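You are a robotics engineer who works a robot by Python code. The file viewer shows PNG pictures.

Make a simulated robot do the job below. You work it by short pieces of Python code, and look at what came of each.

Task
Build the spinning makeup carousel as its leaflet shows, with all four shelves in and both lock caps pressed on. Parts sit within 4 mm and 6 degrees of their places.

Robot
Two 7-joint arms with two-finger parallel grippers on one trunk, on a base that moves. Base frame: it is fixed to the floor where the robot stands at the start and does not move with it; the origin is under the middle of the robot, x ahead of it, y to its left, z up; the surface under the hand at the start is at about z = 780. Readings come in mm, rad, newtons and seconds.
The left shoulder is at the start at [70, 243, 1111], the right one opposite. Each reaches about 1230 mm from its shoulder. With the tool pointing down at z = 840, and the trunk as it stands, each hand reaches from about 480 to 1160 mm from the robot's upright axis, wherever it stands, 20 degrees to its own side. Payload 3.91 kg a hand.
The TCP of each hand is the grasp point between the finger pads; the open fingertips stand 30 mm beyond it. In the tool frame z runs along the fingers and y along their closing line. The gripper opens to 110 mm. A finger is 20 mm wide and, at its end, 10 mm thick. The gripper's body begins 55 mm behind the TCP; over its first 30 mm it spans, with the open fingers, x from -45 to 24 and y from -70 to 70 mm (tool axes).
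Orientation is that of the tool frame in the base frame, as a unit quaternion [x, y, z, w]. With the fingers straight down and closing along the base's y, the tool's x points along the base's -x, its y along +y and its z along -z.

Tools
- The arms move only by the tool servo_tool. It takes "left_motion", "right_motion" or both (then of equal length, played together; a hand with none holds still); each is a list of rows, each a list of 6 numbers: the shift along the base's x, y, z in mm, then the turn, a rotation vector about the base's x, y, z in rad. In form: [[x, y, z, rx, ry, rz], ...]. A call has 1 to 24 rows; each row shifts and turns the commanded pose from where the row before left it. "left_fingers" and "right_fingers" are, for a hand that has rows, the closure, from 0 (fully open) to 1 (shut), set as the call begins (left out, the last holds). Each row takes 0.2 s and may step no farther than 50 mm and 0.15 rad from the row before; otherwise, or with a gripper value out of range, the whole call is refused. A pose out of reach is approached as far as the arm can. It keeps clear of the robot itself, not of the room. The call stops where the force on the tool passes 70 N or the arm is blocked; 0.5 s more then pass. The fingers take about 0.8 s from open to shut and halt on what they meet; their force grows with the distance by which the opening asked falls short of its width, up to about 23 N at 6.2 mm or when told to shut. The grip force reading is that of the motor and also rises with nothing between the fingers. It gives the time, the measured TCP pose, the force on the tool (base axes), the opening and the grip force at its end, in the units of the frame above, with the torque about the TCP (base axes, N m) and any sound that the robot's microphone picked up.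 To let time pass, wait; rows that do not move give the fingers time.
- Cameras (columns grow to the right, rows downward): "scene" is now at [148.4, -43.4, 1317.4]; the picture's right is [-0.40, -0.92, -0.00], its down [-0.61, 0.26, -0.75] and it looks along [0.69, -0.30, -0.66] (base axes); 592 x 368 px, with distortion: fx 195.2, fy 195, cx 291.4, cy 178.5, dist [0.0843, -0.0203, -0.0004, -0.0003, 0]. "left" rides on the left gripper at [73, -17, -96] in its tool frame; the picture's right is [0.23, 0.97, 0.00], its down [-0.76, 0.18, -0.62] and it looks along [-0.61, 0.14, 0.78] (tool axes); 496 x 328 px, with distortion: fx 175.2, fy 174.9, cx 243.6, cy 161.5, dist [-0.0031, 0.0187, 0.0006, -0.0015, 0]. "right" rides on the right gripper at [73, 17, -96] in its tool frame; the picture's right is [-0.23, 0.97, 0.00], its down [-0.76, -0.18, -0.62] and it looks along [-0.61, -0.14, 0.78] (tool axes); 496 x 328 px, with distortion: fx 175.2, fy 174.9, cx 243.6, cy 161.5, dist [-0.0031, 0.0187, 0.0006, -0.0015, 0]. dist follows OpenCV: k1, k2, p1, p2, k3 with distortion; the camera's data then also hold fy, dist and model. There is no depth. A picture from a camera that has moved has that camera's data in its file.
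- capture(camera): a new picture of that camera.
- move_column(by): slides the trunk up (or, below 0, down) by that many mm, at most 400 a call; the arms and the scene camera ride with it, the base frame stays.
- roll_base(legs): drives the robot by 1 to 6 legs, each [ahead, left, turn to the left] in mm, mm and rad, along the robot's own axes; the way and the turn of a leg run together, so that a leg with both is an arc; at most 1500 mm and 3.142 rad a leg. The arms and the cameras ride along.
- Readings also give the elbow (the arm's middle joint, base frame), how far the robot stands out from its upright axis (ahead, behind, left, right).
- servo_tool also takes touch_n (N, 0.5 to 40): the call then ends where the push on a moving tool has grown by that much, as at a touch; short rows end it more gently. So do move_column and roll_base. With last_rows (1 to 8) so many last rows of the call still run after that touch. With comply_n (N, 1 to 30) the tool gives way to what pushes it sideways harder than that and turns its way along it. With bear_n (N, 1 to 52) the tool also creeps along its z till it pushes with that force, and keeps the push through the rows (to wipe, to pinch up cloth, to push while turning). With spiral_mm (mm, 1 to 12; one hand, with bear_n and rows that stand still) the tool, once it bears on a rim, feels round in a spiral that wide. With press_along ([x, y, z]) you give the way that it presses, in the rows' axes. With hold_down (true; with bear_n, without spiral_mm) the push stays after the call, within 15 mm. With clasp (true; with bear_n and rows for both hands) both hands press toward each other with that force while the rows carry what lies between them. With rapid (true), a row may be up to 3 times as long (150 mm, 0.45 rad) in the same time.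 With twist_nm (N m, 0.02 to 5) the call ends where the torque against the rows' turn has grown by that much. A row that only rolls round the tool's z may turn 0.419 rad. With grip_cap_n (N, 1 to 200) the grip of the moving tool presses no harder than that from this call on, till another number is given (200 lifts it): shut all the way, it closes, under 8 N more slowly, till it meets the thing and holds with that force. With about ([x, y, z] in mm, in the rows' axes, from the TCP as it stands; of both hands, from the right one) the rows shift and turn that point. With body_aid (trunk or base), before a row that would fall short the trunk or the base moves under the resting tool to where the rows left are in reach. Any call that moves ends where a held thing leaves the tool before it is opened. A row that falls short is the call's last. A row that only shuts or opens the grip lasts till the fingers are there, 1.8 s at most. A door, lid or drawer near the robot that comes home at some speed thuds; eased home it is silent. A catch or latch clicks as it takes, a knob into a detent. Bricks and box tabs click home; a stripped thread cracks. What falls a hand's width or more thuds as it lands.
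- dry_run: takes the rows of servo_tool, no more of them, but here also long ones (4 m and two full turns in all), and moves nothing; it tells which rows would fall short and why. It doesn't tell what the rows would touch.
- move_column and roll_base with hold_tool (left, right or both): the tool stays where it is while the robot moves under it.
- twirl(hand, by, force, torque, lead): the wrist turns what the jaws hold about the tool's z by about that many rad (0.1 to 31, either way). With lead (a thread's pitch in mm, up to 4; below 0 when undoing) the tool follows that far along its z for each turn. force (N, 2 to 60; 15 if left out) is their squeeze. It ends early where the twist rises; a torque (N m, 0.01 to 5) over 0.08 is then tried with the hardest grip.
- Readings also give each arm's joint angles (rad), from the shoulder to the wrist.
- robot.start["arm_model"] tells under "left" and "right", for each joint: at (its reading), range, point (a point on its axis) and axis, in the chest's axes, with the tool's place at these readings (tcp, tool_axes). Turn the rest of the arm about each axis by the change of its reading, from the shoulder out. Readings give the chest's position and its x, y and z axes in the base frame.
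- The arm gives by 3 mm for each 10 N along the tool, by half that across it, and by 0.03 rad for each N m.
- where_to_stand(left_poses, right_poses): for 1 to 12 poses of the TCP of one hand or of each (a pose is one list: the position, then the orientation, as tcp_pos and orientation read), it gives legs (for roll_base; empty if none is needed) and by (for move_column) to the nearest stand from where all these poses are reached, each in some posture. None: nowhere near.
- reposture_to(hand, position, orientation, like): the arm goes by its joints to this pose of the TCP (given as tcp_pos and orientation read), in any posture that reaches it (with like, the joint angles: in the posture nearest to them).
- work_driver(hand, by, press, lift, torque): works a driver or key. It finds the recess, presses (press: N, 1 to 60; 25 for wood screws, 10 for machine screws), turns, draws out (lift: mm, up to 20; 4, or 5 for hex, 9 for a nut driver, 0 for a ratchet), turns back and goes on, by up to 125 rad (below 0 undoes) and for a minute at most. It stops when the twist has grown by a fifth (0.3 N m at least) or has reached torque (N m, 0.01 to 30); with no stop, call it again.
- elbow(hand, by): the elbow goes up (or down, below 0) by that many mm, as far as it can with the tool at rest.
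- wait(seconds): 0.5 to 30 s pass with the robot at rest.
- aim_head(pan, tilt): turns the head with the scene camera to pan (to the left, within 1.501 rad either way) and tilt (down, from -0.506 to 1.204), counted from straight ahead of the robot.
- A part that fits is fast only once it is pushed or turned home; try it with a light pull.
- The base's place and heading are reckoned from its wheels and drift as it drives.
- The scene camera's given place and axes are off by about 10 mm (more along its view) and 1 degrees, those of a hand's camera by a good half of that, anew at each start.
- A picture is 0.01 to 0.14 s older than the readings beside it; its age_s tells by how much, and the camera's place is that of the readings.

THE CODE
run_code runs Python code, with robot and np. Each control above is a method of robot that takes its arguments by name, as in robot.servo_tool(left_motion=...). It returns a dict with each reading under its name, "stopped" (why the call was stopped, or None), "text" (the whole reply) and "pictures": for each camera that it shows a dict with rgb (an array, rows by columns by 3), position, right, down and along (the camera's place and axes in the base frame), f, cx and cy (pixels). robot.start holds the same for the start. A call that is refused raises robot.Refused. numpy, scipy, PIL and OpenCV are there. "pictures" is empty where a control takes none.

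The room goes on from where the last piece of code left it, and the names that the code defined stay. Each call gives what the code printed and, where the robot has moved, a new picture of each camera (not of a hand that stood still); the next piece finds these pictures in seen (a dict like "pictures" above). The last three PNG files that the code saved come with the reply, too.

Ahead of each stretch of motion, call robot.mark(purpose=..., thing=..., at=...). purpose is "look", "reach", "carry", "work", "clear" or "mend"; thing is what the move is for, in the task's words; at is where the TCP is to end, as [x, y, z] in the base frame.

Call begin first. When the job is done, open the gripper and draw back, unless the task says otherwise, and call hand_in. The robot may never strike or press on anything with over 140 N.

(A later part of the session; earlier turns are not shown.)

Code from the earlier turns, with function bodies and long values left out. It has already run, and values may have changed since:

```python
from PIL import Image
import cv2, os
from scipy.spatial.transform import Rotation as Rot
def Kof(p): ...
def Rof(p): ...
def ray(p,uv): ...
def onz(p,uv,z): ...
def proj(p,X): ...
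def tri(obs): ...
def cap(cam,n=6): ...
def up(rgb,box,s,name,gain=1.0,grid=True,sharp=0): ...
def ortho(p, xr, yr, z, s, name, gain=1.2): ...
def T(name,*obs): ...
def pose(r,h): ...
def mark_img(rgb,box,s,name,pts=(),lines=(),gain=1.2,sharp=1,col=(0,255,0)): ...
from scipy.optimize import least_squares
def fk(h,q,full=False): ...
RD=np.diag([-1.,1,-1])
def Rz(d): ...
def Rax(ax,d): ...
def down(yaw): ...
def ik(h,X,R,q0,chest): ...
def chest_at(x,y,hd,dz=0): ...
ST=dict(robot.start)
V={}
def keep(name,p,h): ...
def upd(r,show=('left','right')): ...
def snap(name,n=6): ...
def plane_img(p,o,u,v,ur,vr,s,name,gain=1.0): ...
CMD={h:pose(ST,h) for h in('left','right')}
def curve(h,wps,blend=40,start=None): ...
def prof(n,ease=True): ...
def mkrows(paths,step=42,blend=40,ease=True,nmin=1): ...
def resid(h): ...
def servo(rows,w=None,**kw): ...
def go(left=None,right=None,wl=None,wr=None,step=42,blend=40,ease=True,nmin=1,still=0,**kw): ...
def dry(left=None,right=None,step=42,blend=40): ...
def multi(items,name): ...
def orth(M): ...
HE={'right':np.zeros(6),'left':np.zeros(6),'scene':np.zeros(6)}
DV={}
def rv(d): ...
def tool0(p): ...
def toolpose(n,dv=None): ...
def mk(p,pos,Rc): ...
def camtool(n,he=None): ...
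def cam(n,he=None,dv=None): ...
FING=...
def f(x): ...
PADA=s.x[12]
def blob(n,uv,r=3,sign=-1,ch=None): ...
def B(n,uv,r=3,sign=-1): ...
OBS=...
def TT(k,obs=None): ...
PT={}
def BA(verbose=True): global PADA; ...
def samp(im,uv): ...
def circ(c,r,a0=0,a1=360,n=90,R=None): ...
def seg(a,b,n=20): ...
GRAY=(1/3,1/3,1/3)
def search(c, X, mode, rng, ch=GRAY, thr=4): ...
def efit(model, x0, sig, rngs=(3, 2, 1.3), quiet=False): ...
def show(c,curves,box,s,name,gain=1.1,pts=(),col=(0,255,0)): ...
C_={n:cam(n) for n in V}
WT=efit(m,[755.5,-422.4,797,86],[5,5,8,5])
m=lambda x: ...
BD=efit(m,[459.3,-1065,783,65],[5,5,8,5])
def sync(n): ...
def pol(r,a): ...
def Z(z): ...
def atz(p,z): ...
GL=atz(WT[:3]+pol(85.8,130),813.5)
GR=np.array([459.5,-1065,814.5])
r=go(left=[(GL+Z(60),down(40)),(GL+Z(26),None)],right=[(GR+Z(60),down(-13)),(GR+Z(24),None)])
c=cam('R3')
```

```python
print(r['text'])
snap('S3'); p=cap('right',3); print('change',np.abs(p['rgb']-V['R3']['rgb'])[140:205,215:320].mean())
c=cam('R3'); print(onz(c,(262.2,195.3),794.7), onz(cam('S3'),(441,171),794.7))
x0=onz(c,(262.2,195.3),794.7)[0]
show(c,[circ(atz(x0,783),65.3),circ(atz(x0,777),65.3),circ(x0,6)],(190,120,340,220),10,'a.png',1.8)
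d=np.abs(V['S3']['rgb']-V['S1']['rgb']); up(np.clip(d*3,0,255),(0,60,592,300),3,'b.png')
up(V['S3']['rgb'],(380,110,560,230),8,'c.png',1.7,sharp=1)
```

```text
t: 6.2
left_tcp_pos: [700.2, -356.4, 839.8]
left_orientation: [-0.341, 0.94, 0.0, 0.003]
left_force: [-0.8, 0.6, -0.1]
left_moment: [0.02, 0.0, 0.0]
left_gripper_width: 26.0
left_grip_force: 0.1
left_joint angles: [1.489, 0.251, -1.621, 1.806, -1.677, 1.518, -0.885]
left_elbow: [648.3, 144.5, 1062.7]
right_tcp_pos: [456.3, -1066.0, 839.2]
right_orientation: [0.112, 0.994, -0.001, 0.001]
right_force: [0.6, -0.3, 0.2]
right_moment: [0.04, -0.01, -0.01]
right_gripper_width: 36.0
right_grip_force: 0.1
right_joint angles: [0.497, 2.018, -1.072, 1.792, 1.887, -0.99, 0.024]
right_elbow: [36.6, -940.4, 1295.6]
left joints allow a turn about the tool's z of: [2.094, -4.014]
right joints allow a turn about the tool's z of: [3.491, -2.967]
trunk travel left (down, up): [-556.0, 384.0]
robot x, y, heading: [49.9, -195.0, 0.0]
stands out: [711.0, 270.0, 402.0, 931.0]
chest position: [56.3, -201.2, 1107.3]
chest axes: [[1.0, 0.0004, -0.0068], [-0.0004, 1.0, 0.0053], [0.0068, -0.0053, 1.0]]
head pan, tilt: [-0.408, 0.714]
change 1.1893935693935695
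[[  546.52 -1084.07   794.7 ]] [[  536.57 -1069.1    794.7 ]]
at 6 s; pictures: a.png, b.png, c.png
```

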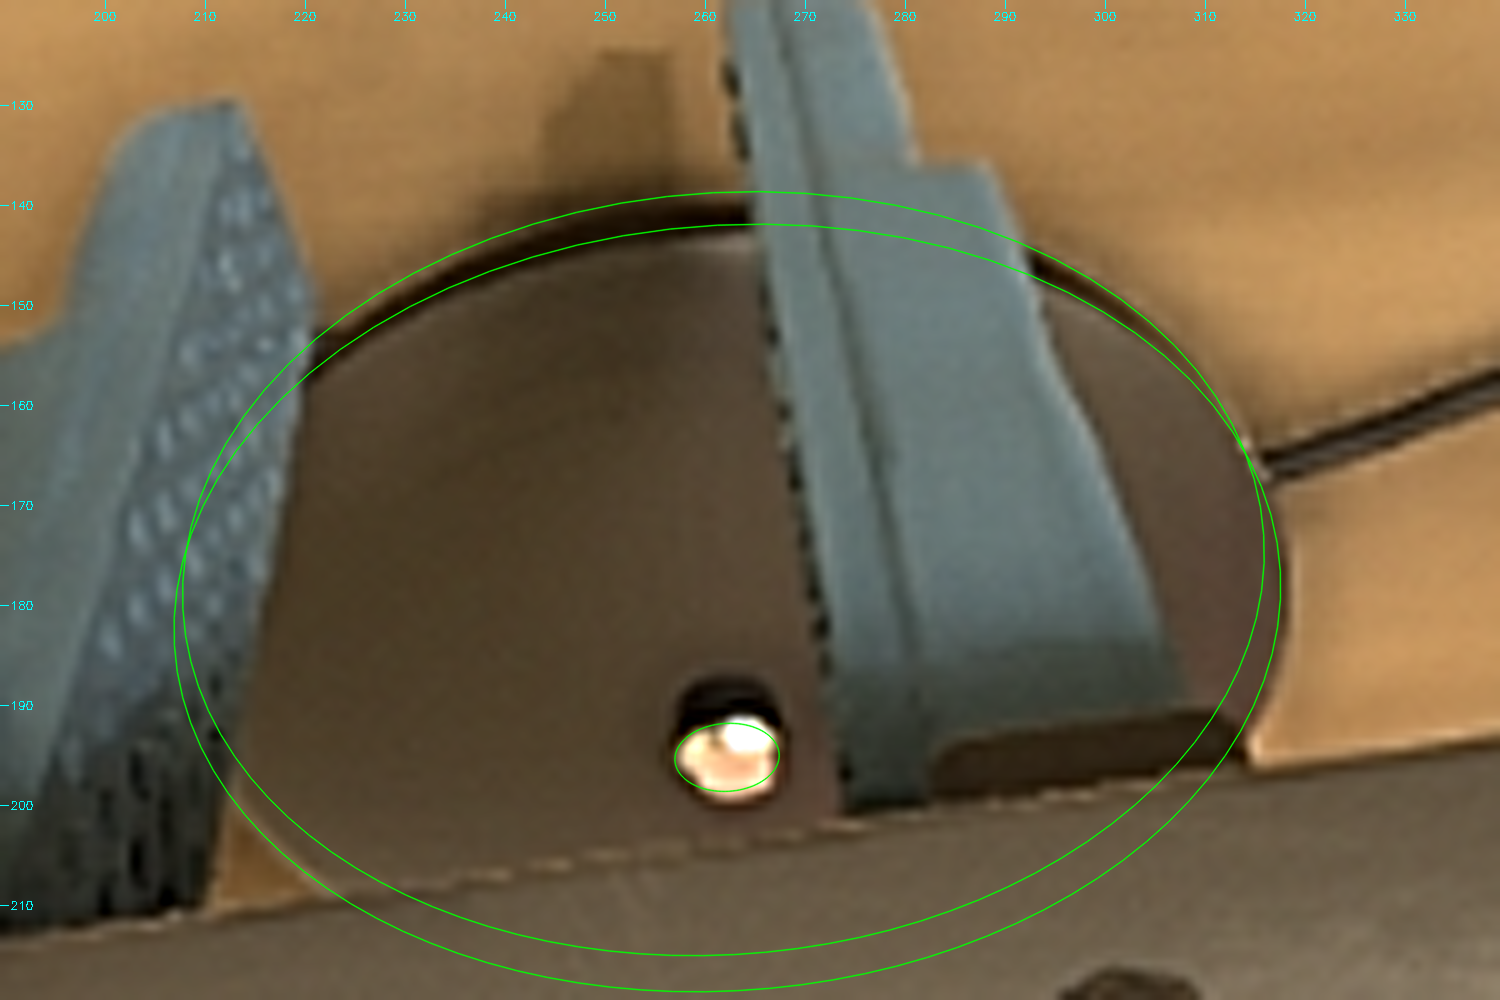

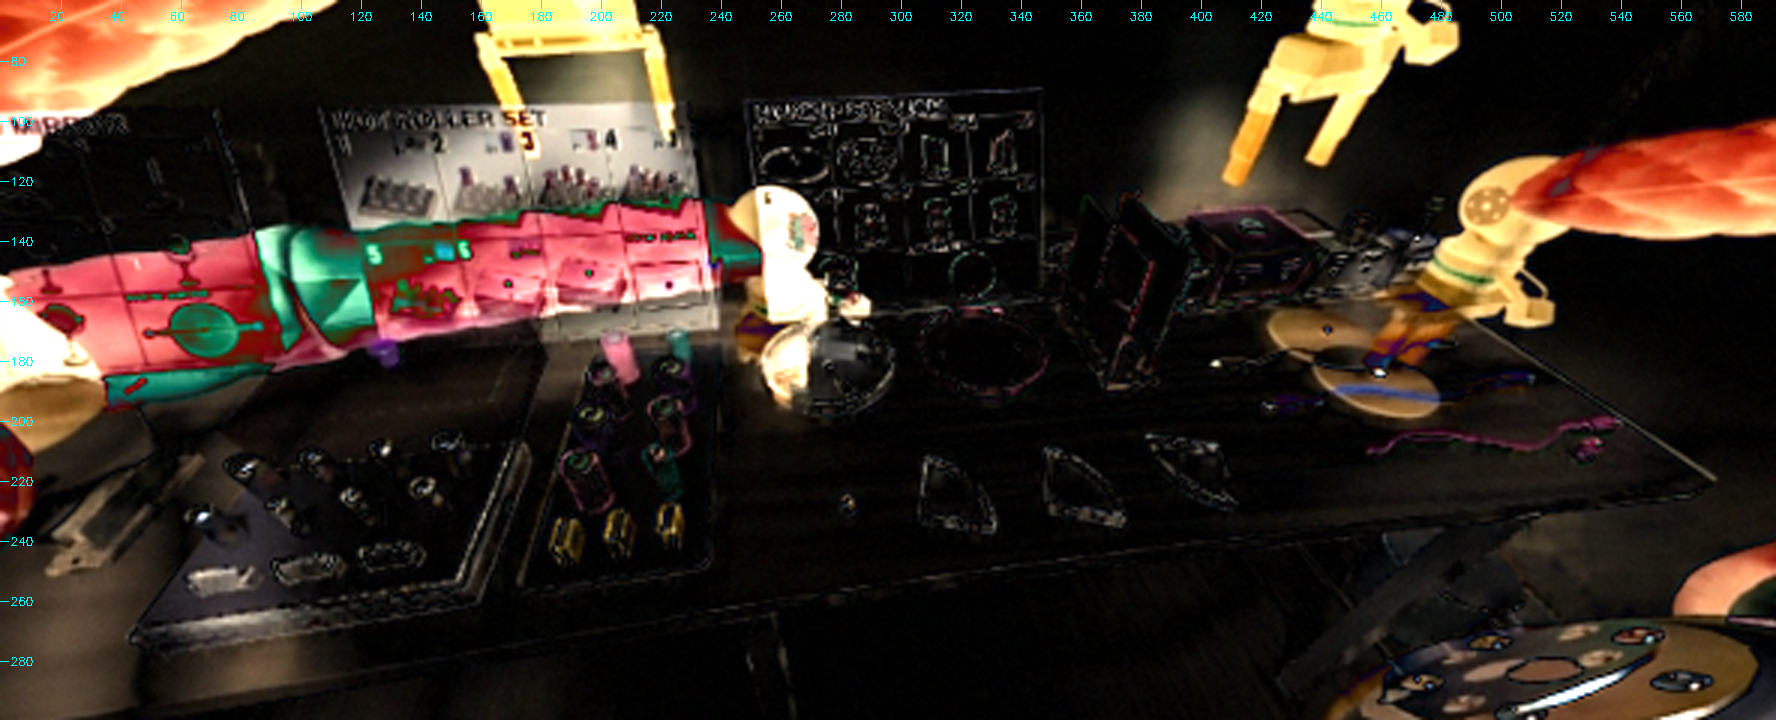

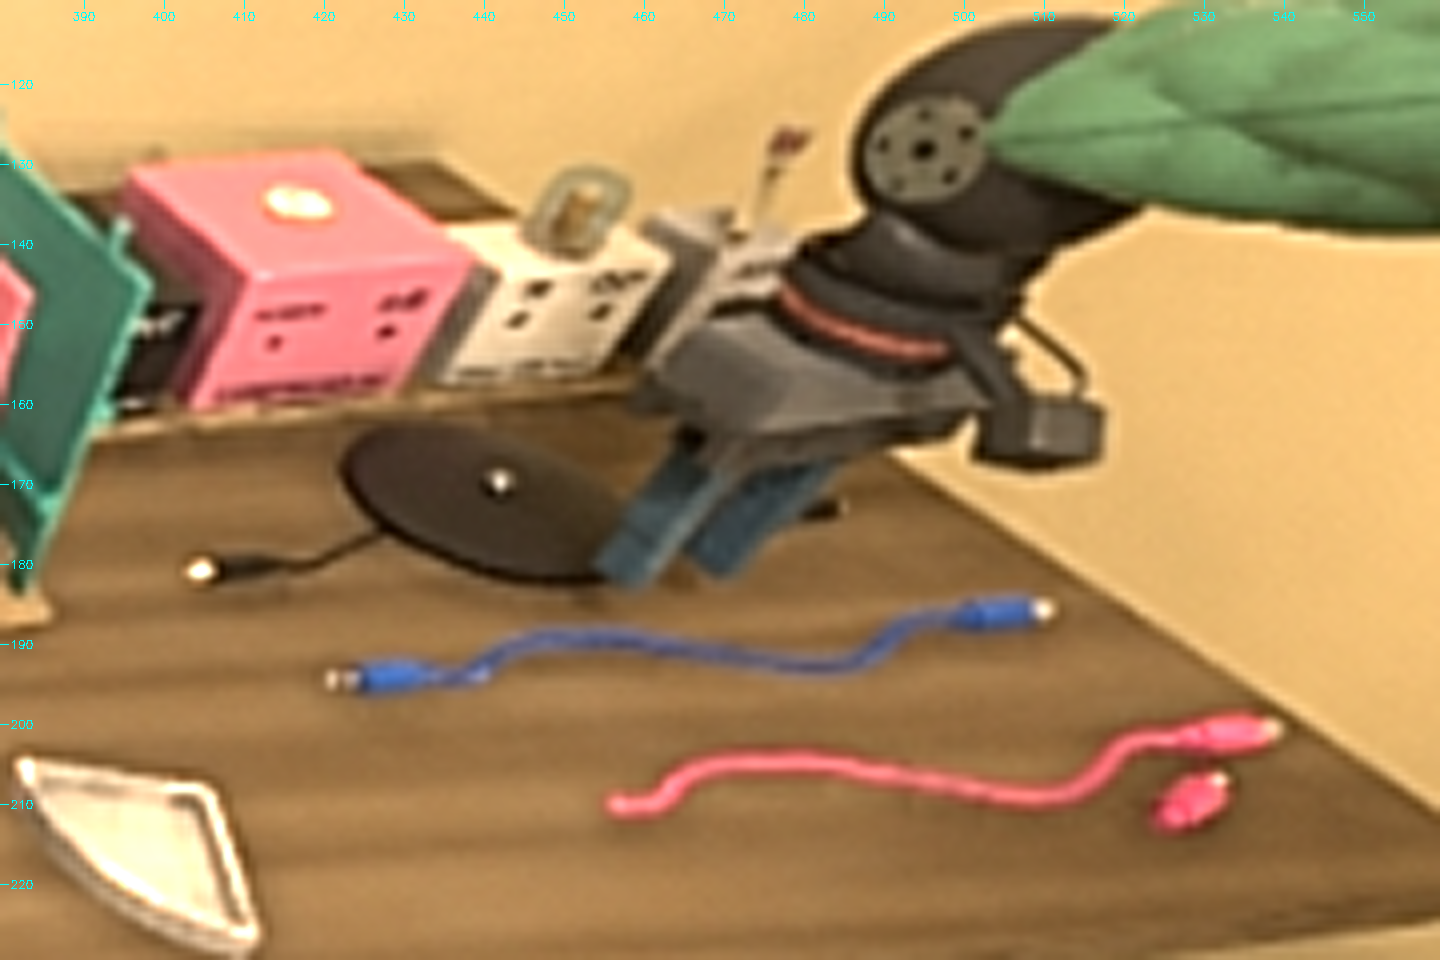

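```python
c=cam('L3')
def wtray(c,x,arcs): return [(c,circ(x[:3],86.1,a,b,40),'r') for a,b in arcs]+[(c,circ(x[:3]-Z(x[3]),x[4],n=24),'e')]
x=efit(lambda x:wtray(c,x,[(-80,50),(95,125)]),np.r_[WT[:3]+[1.5,1.5,0],13.5,6],[5,5,3,1,1])
WT3=x
sync('L3');sync('R3')
GL=atz(x[:3]+pol(85.8,130),x[2]-11.5+30); GR=np.array([546.5,-1084,814.5]); print(GL)
robot.mark(purpose='reach',thing='carousel base (right hand) and bottom tray (left hand)',at=GR.tolist())
r=go(left=[(GL,down(40))],right=[(GR+Z(20),down(-13))],step=30)
snap('R4');snap('L4')
c=cam('R4'); show(c,[circ(atz(GR,783),65.3),circ(atz(GR,794.7),6)],(130,20,360,220),6,'b.png',1.6)
```

```text
fit [ 754.84 -420.95  797.7    12.81    6.28] sd [0.14 0.07 0.1  0.19 0.06] n 92 of 104 mad 0.1
[ 699.69 -355.22  816.2 ]
{"left joints allow a turn about the tool's z of": [2.094, -4.014], "right joints allow a turn about the tool's z of": [2.967, -2.967]}
t 7.8 left [ 700.2 -353.8  816.2] ypr [39.88  0.19 -0.18] F [-0.2, 0.0, 0.9] M [-0.02, -0.04, 0.04] w 26.0 g 0.1 q [ 1.46  0.26 -1.64  1.8  -1.7   1.49 -0.89]
t 7.8 right [  543.3 -1083.5   834.6] ypr [-12.86  -0.11   0.01] F [0.1, 0.1, -0.8] M [-0.03, 0.02, 0.0] w 36.0 g 0.1 q [ 0.46  1.84 -0.89  1.63  1.81 -1.15  0.06]
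   resid left [ 0.51  1.42 -0.  ] [-0.25  0.03 -0.12]
   resid right [-3.2  0.5  0.1] [-0.01 -0.11  0.14]
R4 cam in tool [ 69.46  16.23 -95.43]
L4 cam in tool [ 74.61 -18.1  -95.6 ]
at 8 s; pictures: scene, right, left, b.png
```

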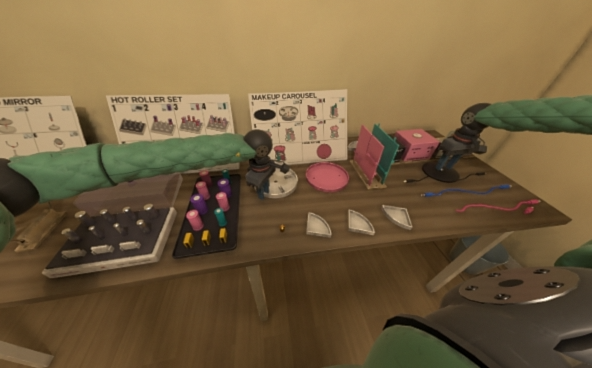

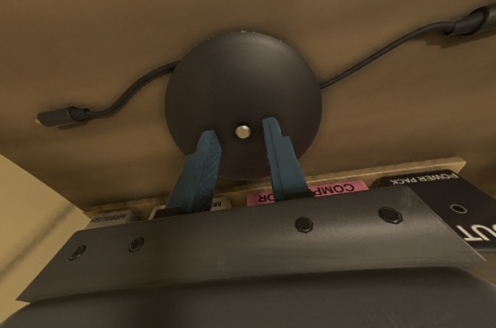

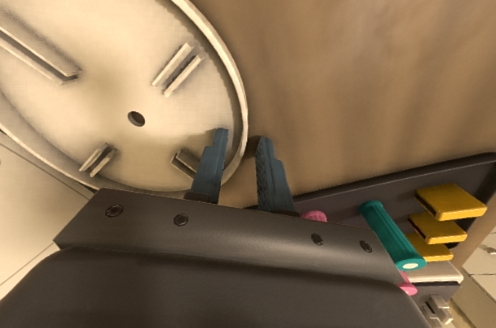

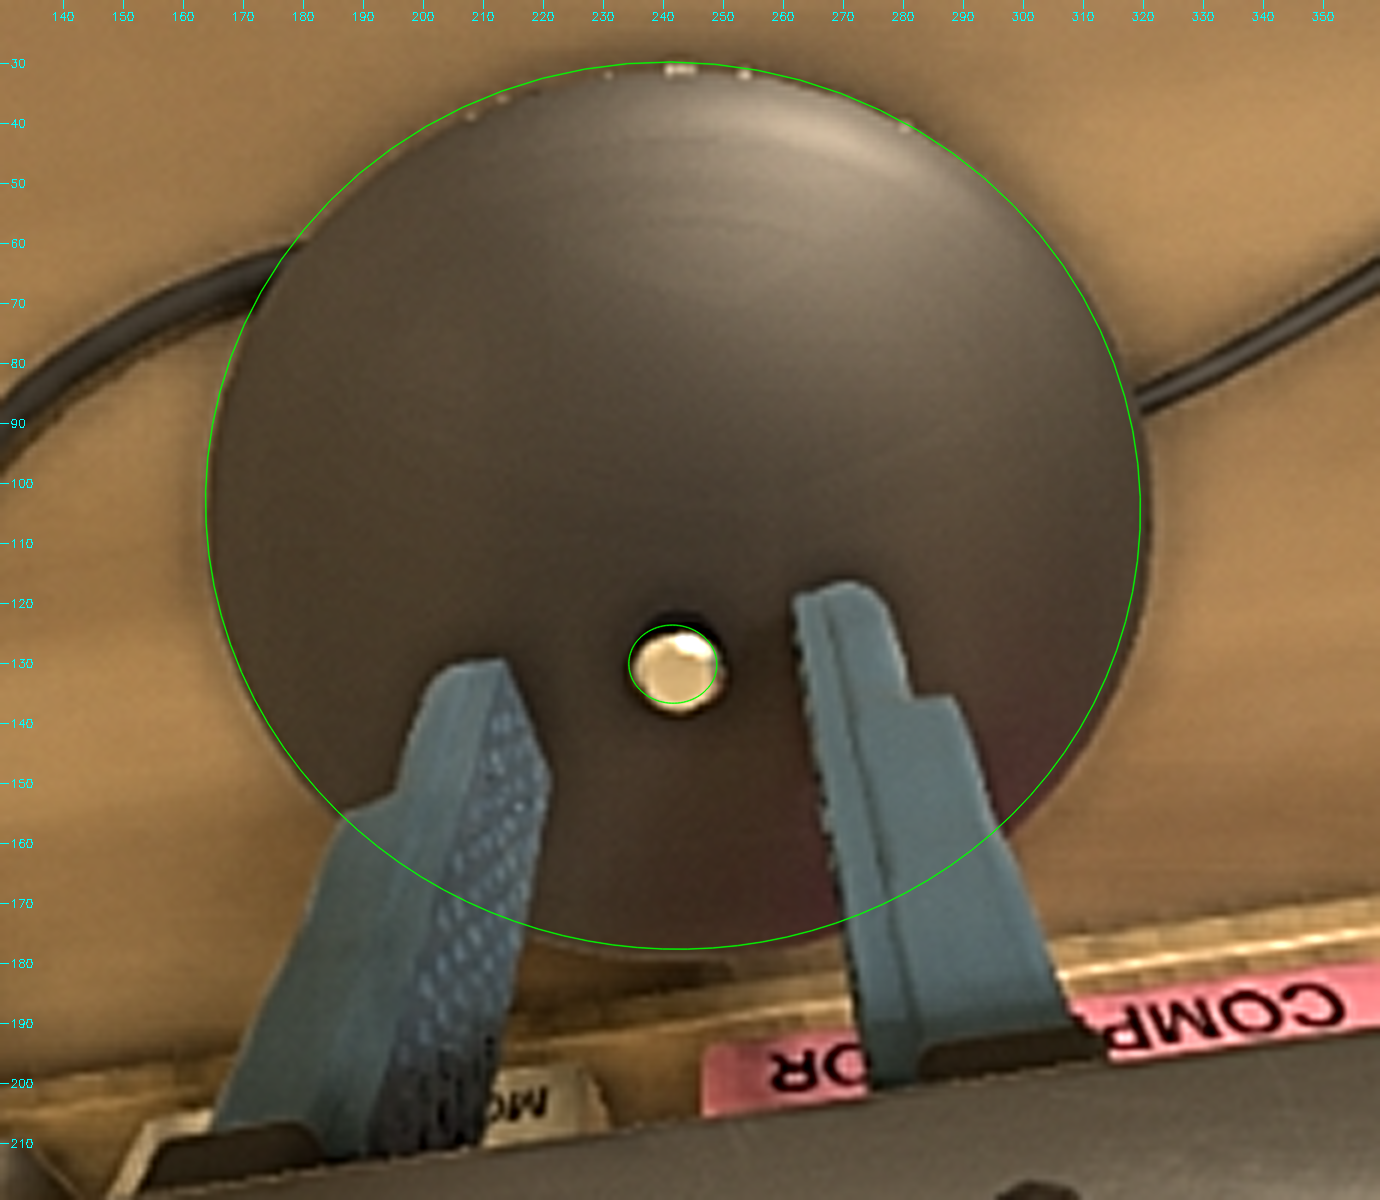

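```python
c=cam('R4')
x=efit(lambda x:[(c,circ(x,65.3,60,300,80),'e'),(c,circ(x,65.3,-35,10,14),'e')],[547.5,-1083,783],[5,5,2]); pv=onz(c,(242.4,131.5),794.7)[0]; print(pv,toolpose('R4')[0])
c=cam('L4'); y=efit(lambda x:wtray(c,x,[(-75,30),(110,150)]),WT3,[5,5,3,1,1]); t,R=toolpose('L4'); print('tray in tool',R.T@(y[:3]-t))
sync('L4');sync('R4')
GL=atz(y[:3]+pol(85.8,130),y[2]-11.5+30); GR=atz((pv+x)/2,815); print(GL-CMD['left'][0],GR-CMD['right'][0])
r=go(left=[(GL,down(40))],right=[(GR,down(-13))],step=8,touch_n=5)
r=servo({'left':[[0]*6],'right':[[0]*6]},{'left':0,'right':0})
snap('R5');snap('L5')
```

```text
fit [  547.41 -1083.39   785.63] sd [0.04 0.04 0.1 ] n 79 of 94 mad 0.11
[  547.72 -1083.9    794.7 ] [  544.91 -1084.27   834.3 ]
fit [ 754.53 -420.4   796.79   12.53    6.3 ] sd [0.09 0.07 0.07 0.13 0.05] n 82 of 104 mad 0.09
tray in tool [  0.38 -85.35  19.59]
[-0.61 -0.01 -0.78] [  2.66   0.62 -19.3 ]
STOPPED: stopped in row 4 (right hand): the force on the tool changed by as much as was asked; the commanded pose now lies on the row's line, as far along as the tool got
{"left joints allow a turn about the tool's z of": [2.094, -4.014], "right joints allow a turn about the tool's z of": [2.967, -2.967], 'stopped in row 4 (right hand)': "the force on the tool changed by as much as was asked; the commanded pose now lies on the row's line, as far along as the tool got"}
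t 9.2 left [ 699.7 -356.4  816.6] ypr [40.35  0.07  0.15] F [0.5, 0.4, 2.8] M [-0.08, -0.03, 0.02] w 26.0 g 0.1 q [ 1.46  0.25 -1.64  1.8  -1.7   1.5  -0.88]
t 9.2 right [  546.2 -1083.3   821.1] ypr [-12.97  -0.13  -0.1 ] F [-1.5, 0.0, 2.1] M [-0.04, 0.05, 0.0] w 35.9 g 0.1 q [ 0.45  1.83 -0.89  1.62  1.8  -1.14  0.06]
   resid left [ 0.33 -1.72  1.31] [0.07 0.15 0.35]
   resid right [-1.36  0.35  6.1 ] [-0.13 -0.1   0.03]
{'left_mean force': [-0.09, 0.33, 3.07], 'right_mean force': [-0.31, -0.15, 0.89], "left joints allow a turn about the tool's z of": [2.094, -4.014], "right joints allow a turn about the tool's z of": [2.967, -2.967]}
t 10.0 left [ 699.6 -356.9  817.1] ypr [40.35  0.07  0.15] F [-1.2, 0.8, 2.7] M [0.02, 0.0, 0.0] w 4.1 g 22.7 q [ 1.46  0.25 -1.64  1.8  -1.7   1.5  -0.88]
t 10.0 right [  546.4 -1083.6   822.6] ypr [-12.97  -0.01  -0.11] F [-0.3, 0.0, 1.5] M [-0.06, 0.03, 0.06] w 11.6 g 22.7 q [ 0.45  1.83 -0.89  1.62  1.8  -1.14  0.07]
   resid left [-0.1 -0.5  0.5] [0. 0. 0.]
   resid right [ 0.2 -0.3  1.5] [ 0.01  0.11 -0.  ]
R5 cam in tool [ 72.08  16.14 -94.15]
L5 cam in tool [ 72.83 -17.24 -95.56]
at 10 s; pictures: scene, right, left
```

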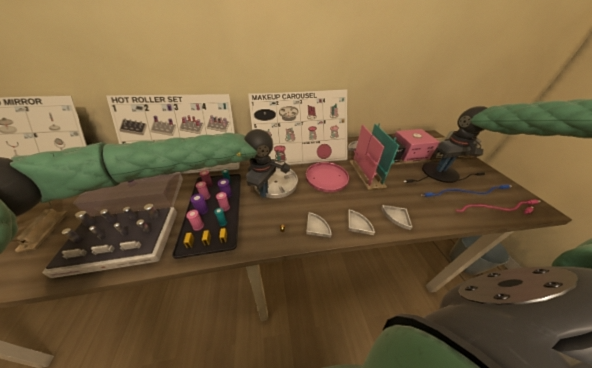

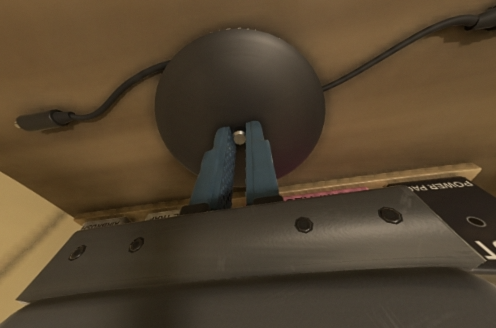

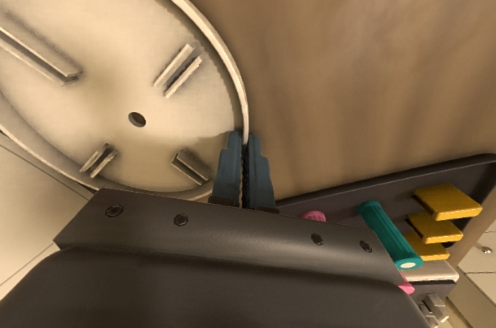

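```python
def upd(r,show=('left','right')):
    for k,v in r.items():
        if k!='pictures': ST[k]=v
    if r.get('stopped'): print('STOPPED:',r['stopped'])
    ex={k:v for k,v in r.items() if k not in robot.start and 'joints allow' not in k and not k.startswith('stopped')}
    if ex: print(ex)
    for h in show:
        t,R=pose(ST,h); e=Rot.from_matrix(R@RD.T).as_euler('ZYX',degrees=True)
        print('t',ST['t'],h,t,'ypr',e,'F',ST[h+'_force'],'M',ST[h+'_moment'],'w',ST[h+'_gripper_width'],'g',ST[h+'_grip_force'],'q',np.array(ST[h+'_joint angles']))
    return r
c3,c4,c5=cam('R3'),cam('R4'),cam('R5')
x=efit(lambda x:[(c4,circ(x[:3],x[3],60,300,80),'e'),(c5,circ(x[:3],x[3],60,300,80),'e'),(c3,circ(x[:3],x[3],85,125,20),'e'),(c3,circ(x[:3],x[3],165,195,20),'+')],[547.5,-1083.5,786,65],[5,5,4,3])
multi([('R5',(205,105,275,175),12,2.0),('L5',(210,105,280,175),12,1.3)],'a.png')
```

```text
fit [  549.44 -1085.45   778.76    68.01] sd [0.13 0.06 0.19 0.1 ] n 154 of 200 mad 0.34
at 10 s; pictures: a.png
```

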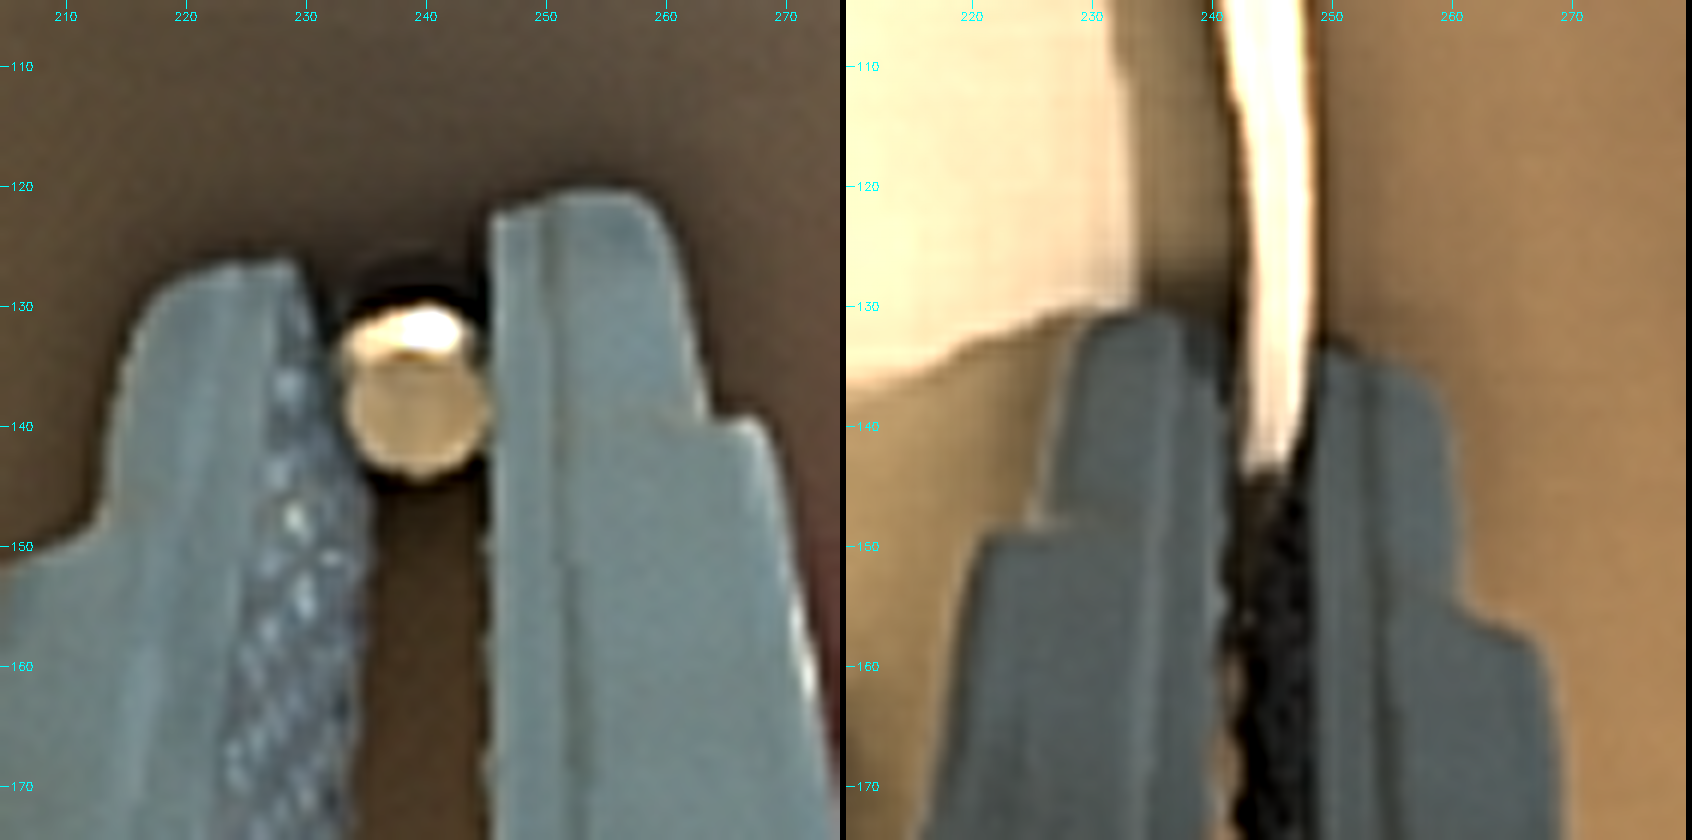

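```python
C0=np.array([665.,-410,0])
sync('L5');sync('R5')
pl,pr=CMD['left'][0],CMD['right'][0]
dry(left=[(pl+Z(90),None),((690,-184,930),None)],right=[(pr+Z(50),None),((455,-900,890),None),((470,-680,890),None),(atz(C0,880),down(0)),(atz(C0,820),None)])
robot.mark(purpose='carry',thing='carousel base (the left hand lifts the bottom tray out of its way)',at=[665,-410,820])
r=go(left=[(pl+Z(40),None)],right=[(pr+np.array([-6,1,40]),None)],step=16)
snap('R6');snap('L6');snap('S6')
up(V['S6']['rgb'],(230,100,520,240),6,'c.png',1.7,sharp=1)
```

```text
every row is in reach
t 11.4 left [ 700.2 -355.4  854.8] ypr [40.24  0.2   0.44] F [-0.1, -0.5, -1.6] M [0.12, 0.1, 0.01] w 4.1 g 22.2 q [ 1.5   0.25 -1.6   1.81 -1.65  1.54 -0.88]
t 11.4 right [  542.4 -1084.8   861.6] ypr [-12.97   0.     0.  ] F [-0.6, 0.3, -2.3] M [-0.02, -0.04, 0.02] w 11.6 g 23.4 q [ 0.47  1.87 -0.87  1.64  1.83 -1.18  0.06]
   resid left [ 0.44  1.56 -2.07] [ 0.17  0.32 -0.11]
   resid right [ 1.66 -1.74 -0.05] [ 0.   -0.01  0.05]
R6 cam in tool [ 72.05  19.22 -94.9 ]
L6 cam in tool [ 73.99 -18.03 -95.48]
at 11 s; pictures: scene, right, left, c.png
```

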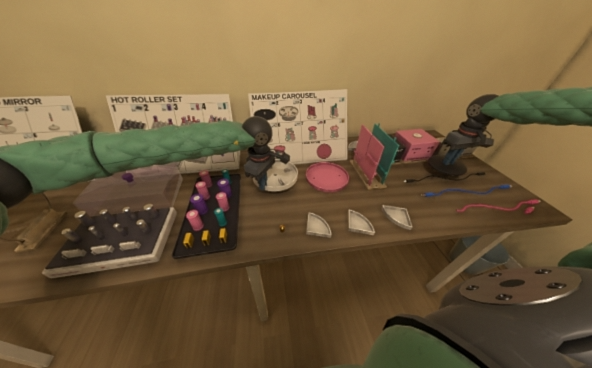

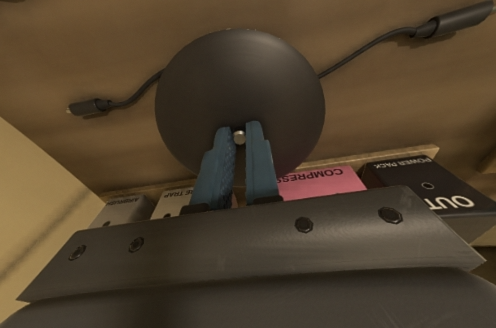

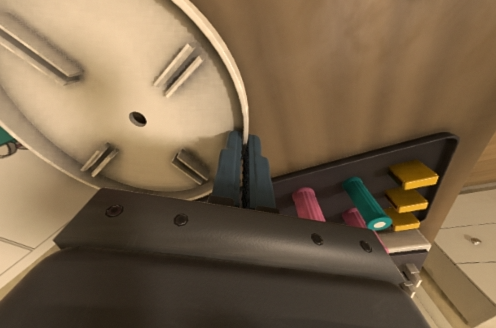

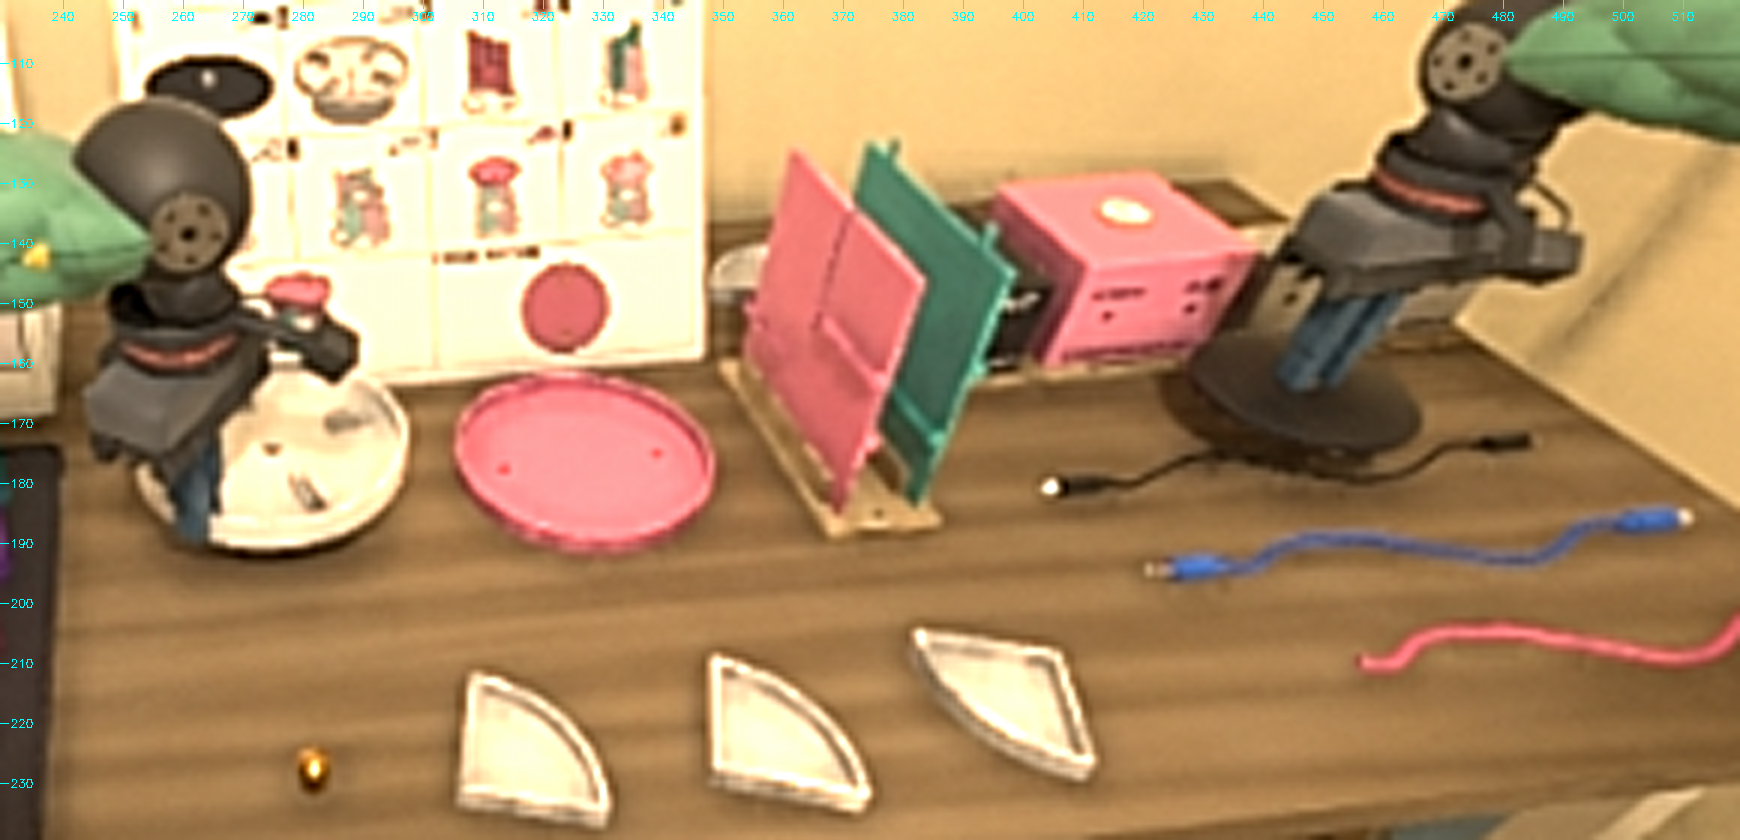

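```python
def go2(left,right,wl=None,wr=None,dl=0,dr=0,sl=42,sr=42,blend=60,**kw):
    a=[[0.]*6]*dl+mkrows({'left':left},sl,blend)['left']; b=[[0.]*6]*dr+mkrows({'right':right},sr,blend)['right']
    n=max(len(a),len(b)); a+=[[0.]*6]*(n-len(a)); b+=[[0.]*6]*(n-len(b)); print('rows',n)
    w={h:x for h,x in(('left',wl),('right',wr)) if x is not None}
    for i in range(0,n,24):
        r=servo({'left':a[i:i+24],'right':b[i:i+24]},w if i==0 else None,**kw)
        if r['stopped']: break
    return r
r=go2([((698,-345,935),None),((690,-190,935),None)],[((455,-900,890),None),((475,-680,890),None),(atz(C0,880),down(0)),(atz(C0,830),None)],sl=25,sr=43,blend=90)
if not r['stopped']:
    r=go(right=[(atz(C0,812),None)],step=3,ease=False,touch_n=3.5)
snap('R7');snap('L7');snap('S7')
```

```text
rows 20
t 16.1 left [ 689.7 -190.1  934.3] ypr [40.24  0.1   0.4 ] F [-0.1, 0.4, -1.2] M [0.14, 0.07, -0.02] w 4.1 g 23.2 q [ 1.57  0.56 -1.53  2.04 -1.55  1.61 -0.96]
t 16.1 right [ 667.6 -407.9  830.4] ypr [-0.34  0.11  0.11] F [-0.2, 0.3, -3.2] M [0.0, -0.02, 0.04] w 11.6 g 22.9 q [ 1.    0.91 -1.08  2.19  1.3  -1.78  1.17]
   resid left [-0.3 -0.1 -0.7] [ 0.21  0.21 -0.11]
   resid right [2.6 2.1 0.4] [ 0.11  0.11 -0.34]
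STOPPED: stopped in row 5 (right hand): the force on the tool changed by as much as was asked; the commanded pose now lies on the row's line, as far along as the tool got
t 17.6 right [ 664.8 -409.5  822.3] ypr [-0.34  0.23  0.11] F [0.8, 0.7, -1.8] M [-0.01, 0.03, 0.0] w 11.6 g 23.3 q [ 0.99  0.91 -1.08  2.19  1.29 -1.77  1.16]
   resid right [-0.2  0.5 10.3] [ 0.11  0.23 -0.34]
R7 cam in tool [ 70.18  15.47 -96.19]
L7 cam in tool [ 71.61 -17.68 -95.98]
at 18 s; pictures: scene, right, left
```

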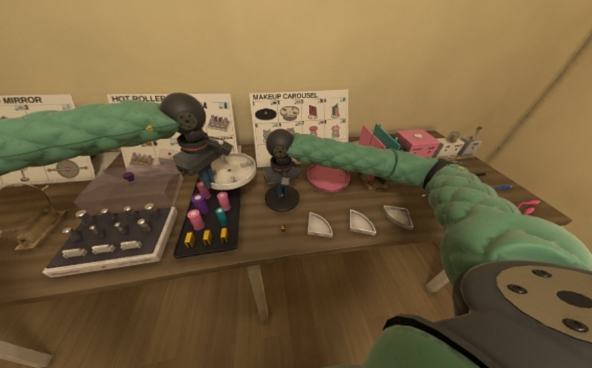

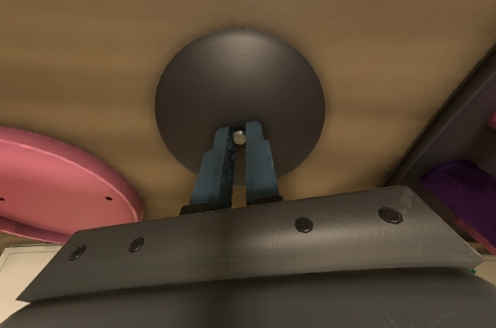

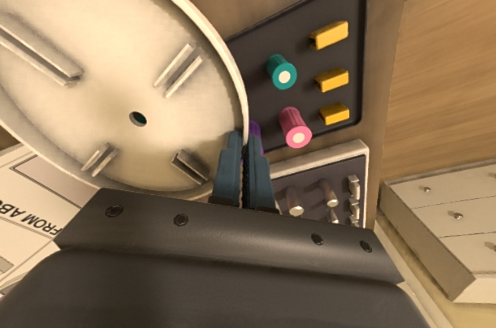

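```python
print(ST['right_elbow'],toolpose('R7')[0])
ct=camtool('L7')
def trayT(x):
    R=rv([x[3],x[4],0]); n=R[:,2]
    return [(ct,circ(x[:3],86.1,a,b,40,R),'r') for a,b in[(25,75),(175,265)]]+[(ct,circ(x[:3]+n*12.6,6.3,n=24,R=R),'e')]
TH=efit(trayT,[.4,-85.5,19.6,0,0],[3,3,3,2,2])
show(ct,[m[1] for m in trayT(TH)],(0,0,300,220),5,'a.png',1.0)
holeT=TH[:3]+rv([TH[3],TH[4],0])[:,2]*12.6; print(holeT)
PIV=np.array([665.8,-409.8,0])
RL=down(37)
tl=PIV-RL@holeT; tl[2]=850; print(tl)
robot.mark(purpose='clear',thing='carousel base',at=[665,-410,900])
r=servo({'right':[[0]*6]},{'right':30})
robot.mark(purpose='carry',thing='bottom tray (the right hand goes on to the pink panel)',at=atz(tl,824).tolist())
r=go2([(atz(tl,930),RL),(tl,None)],[((665,-412,900),None),((620,-560,1040),None),((640,-720,1050),down(-14))],dl=5,sl=30,blend=50)
snap('R8');snap('L8');snap('S8')
```

```text
[427.4, -848.8, 929.0] [ 666.22 -410.29  822.4 ]
fit [  0.1  -84.52  19.65  -0.74   0.59] sd [0.08 0.07 0.21 0.17 0.18] n 79 of 104 mad 0.14
[  0.23 -84.36  32.25]
[ 615.21 -342.29  850.  ]
{'left_mean force': [-0.03, -0.13, -1.89], 'right_mean force': [0.24, -0.17, -0.22]}
t 18.7 right [ 664.3 -409.   822.1] ypr [-0.34  0.23  0.11] F [0.1, -0.5, -0.4] M [0.0, -0.01, 0.04] w 30.6 g 0.1 q [ 0.99  0.91 -1.08  2.19  1.29 -1.77  1.16]
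   resid right [-0.5  0.5 -0.2] [0. 0. 0.]
rows 15
t 22.7 left [ 614.4 -340.5  849.8] ypr [37.09  0.25  0.33] F [0.2, 0.2, -1.3] M [0.11, 0.09, 0.01] w 4.1 g 22.7 q [ 1.49  0.28 -1.62  2.   -1.68  1.54 -0.77]
t 22.7 right [ 639.5 -720.5 1050.1] ypr [-13.89  -0.13  -0.1 ] F [-0.2, -0.8, -0.2] M [-0.02, 0.02, 0.02] w 30.6 g 0.1 q [ 1.28  1.44 -0.97  2.07  1.68 -1.86  0.88]
   resid left [-0.81  1.79 -0.2 ] [0.11 0.4  0.09]
   resid right [-0.5 -0.5  0.1] [-0.13 -0.1   0.11]
R8 cam in tool [ 71.59  16.07 -95.39]
L8 cam in tool [ 71.73 -17.01 -95.28]
at 23 s; pictures: scene, right, left, a.png
```

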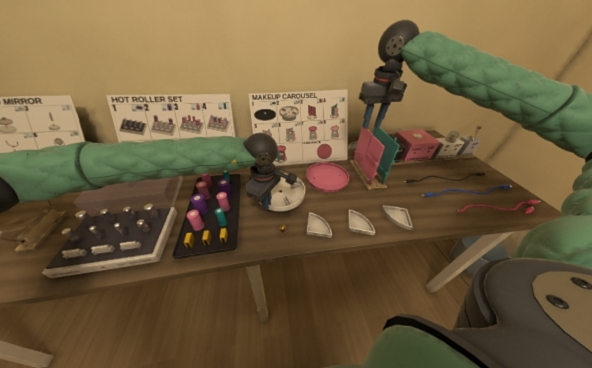

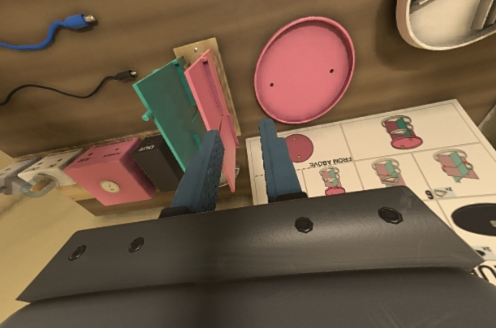

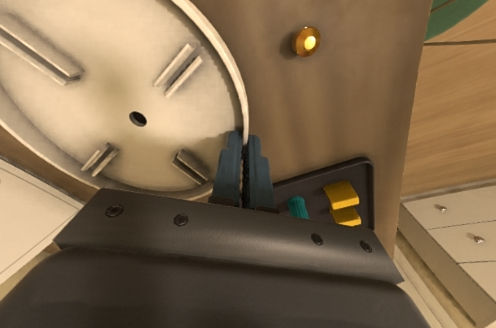

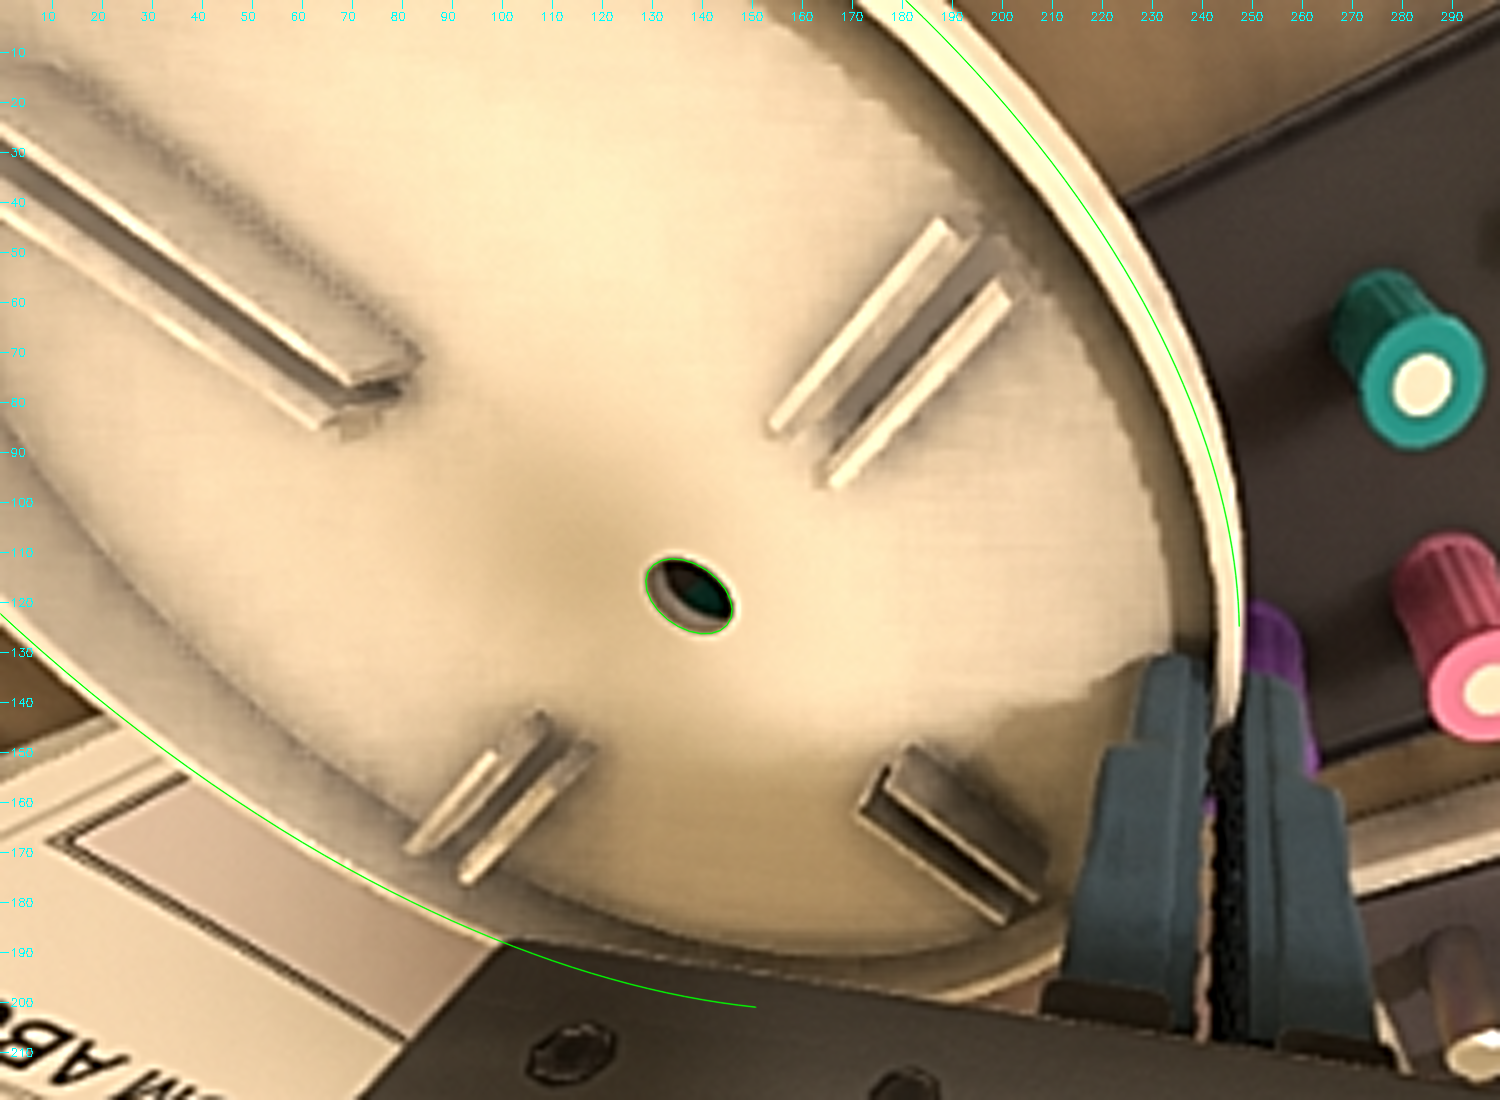

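```python
t8=toolpose('L8')[0]; print(t8,CMD['left'][0])
CMD['left']=((t8+CMD['left'][0])/2,CMD['left'][1])
holeT=np.array([.3,-85.1,32.3]); PIV=np.array([665.4,-409.6,0])
tl=PIV-RL@holeT; tl[2]=837.5
r=go(left=[(tl,RL)],step=5,touch_n=3)
snap('L9',10)
c=cam('L9')
a1=show(c,[circ(atz(PIV,797),5.8)],(118,100,158,140),20,'a.png',1.5)
a2=up(V['L9']['rgb'],(118,100,158,140),20,'a.png',1.5)
Image.fromarray(np.hstack([a1,a2])).save('a.png')
```

```text
[ 614.94 -340.09  849.47] [ 615.21 -342.29  850.  ]
STOPPED: stopped in row 4 (left hand): the force on the tool changed by as much as was asked; the commanded pose now lies on the row's line, as far along as the tool got
t 24.2 left [ 615.7 -341.3  838.1] ypr [36.98  0.29  0.22] F [-0.1, 0.0, -1.5] M [0.11, 0.09, 0.01] w 4.1 g 23.2 q [ 1.48  0.28 -1.63  2.   -1.69  1.53 -0.77]
   resid left [1.27 0.16 0.6 ] [-0.    0.36 -0.02]
L9 cam in tool [ 74.04 -16.85 -96.09]
at 24 s; pictures: scene, left, a.png
```

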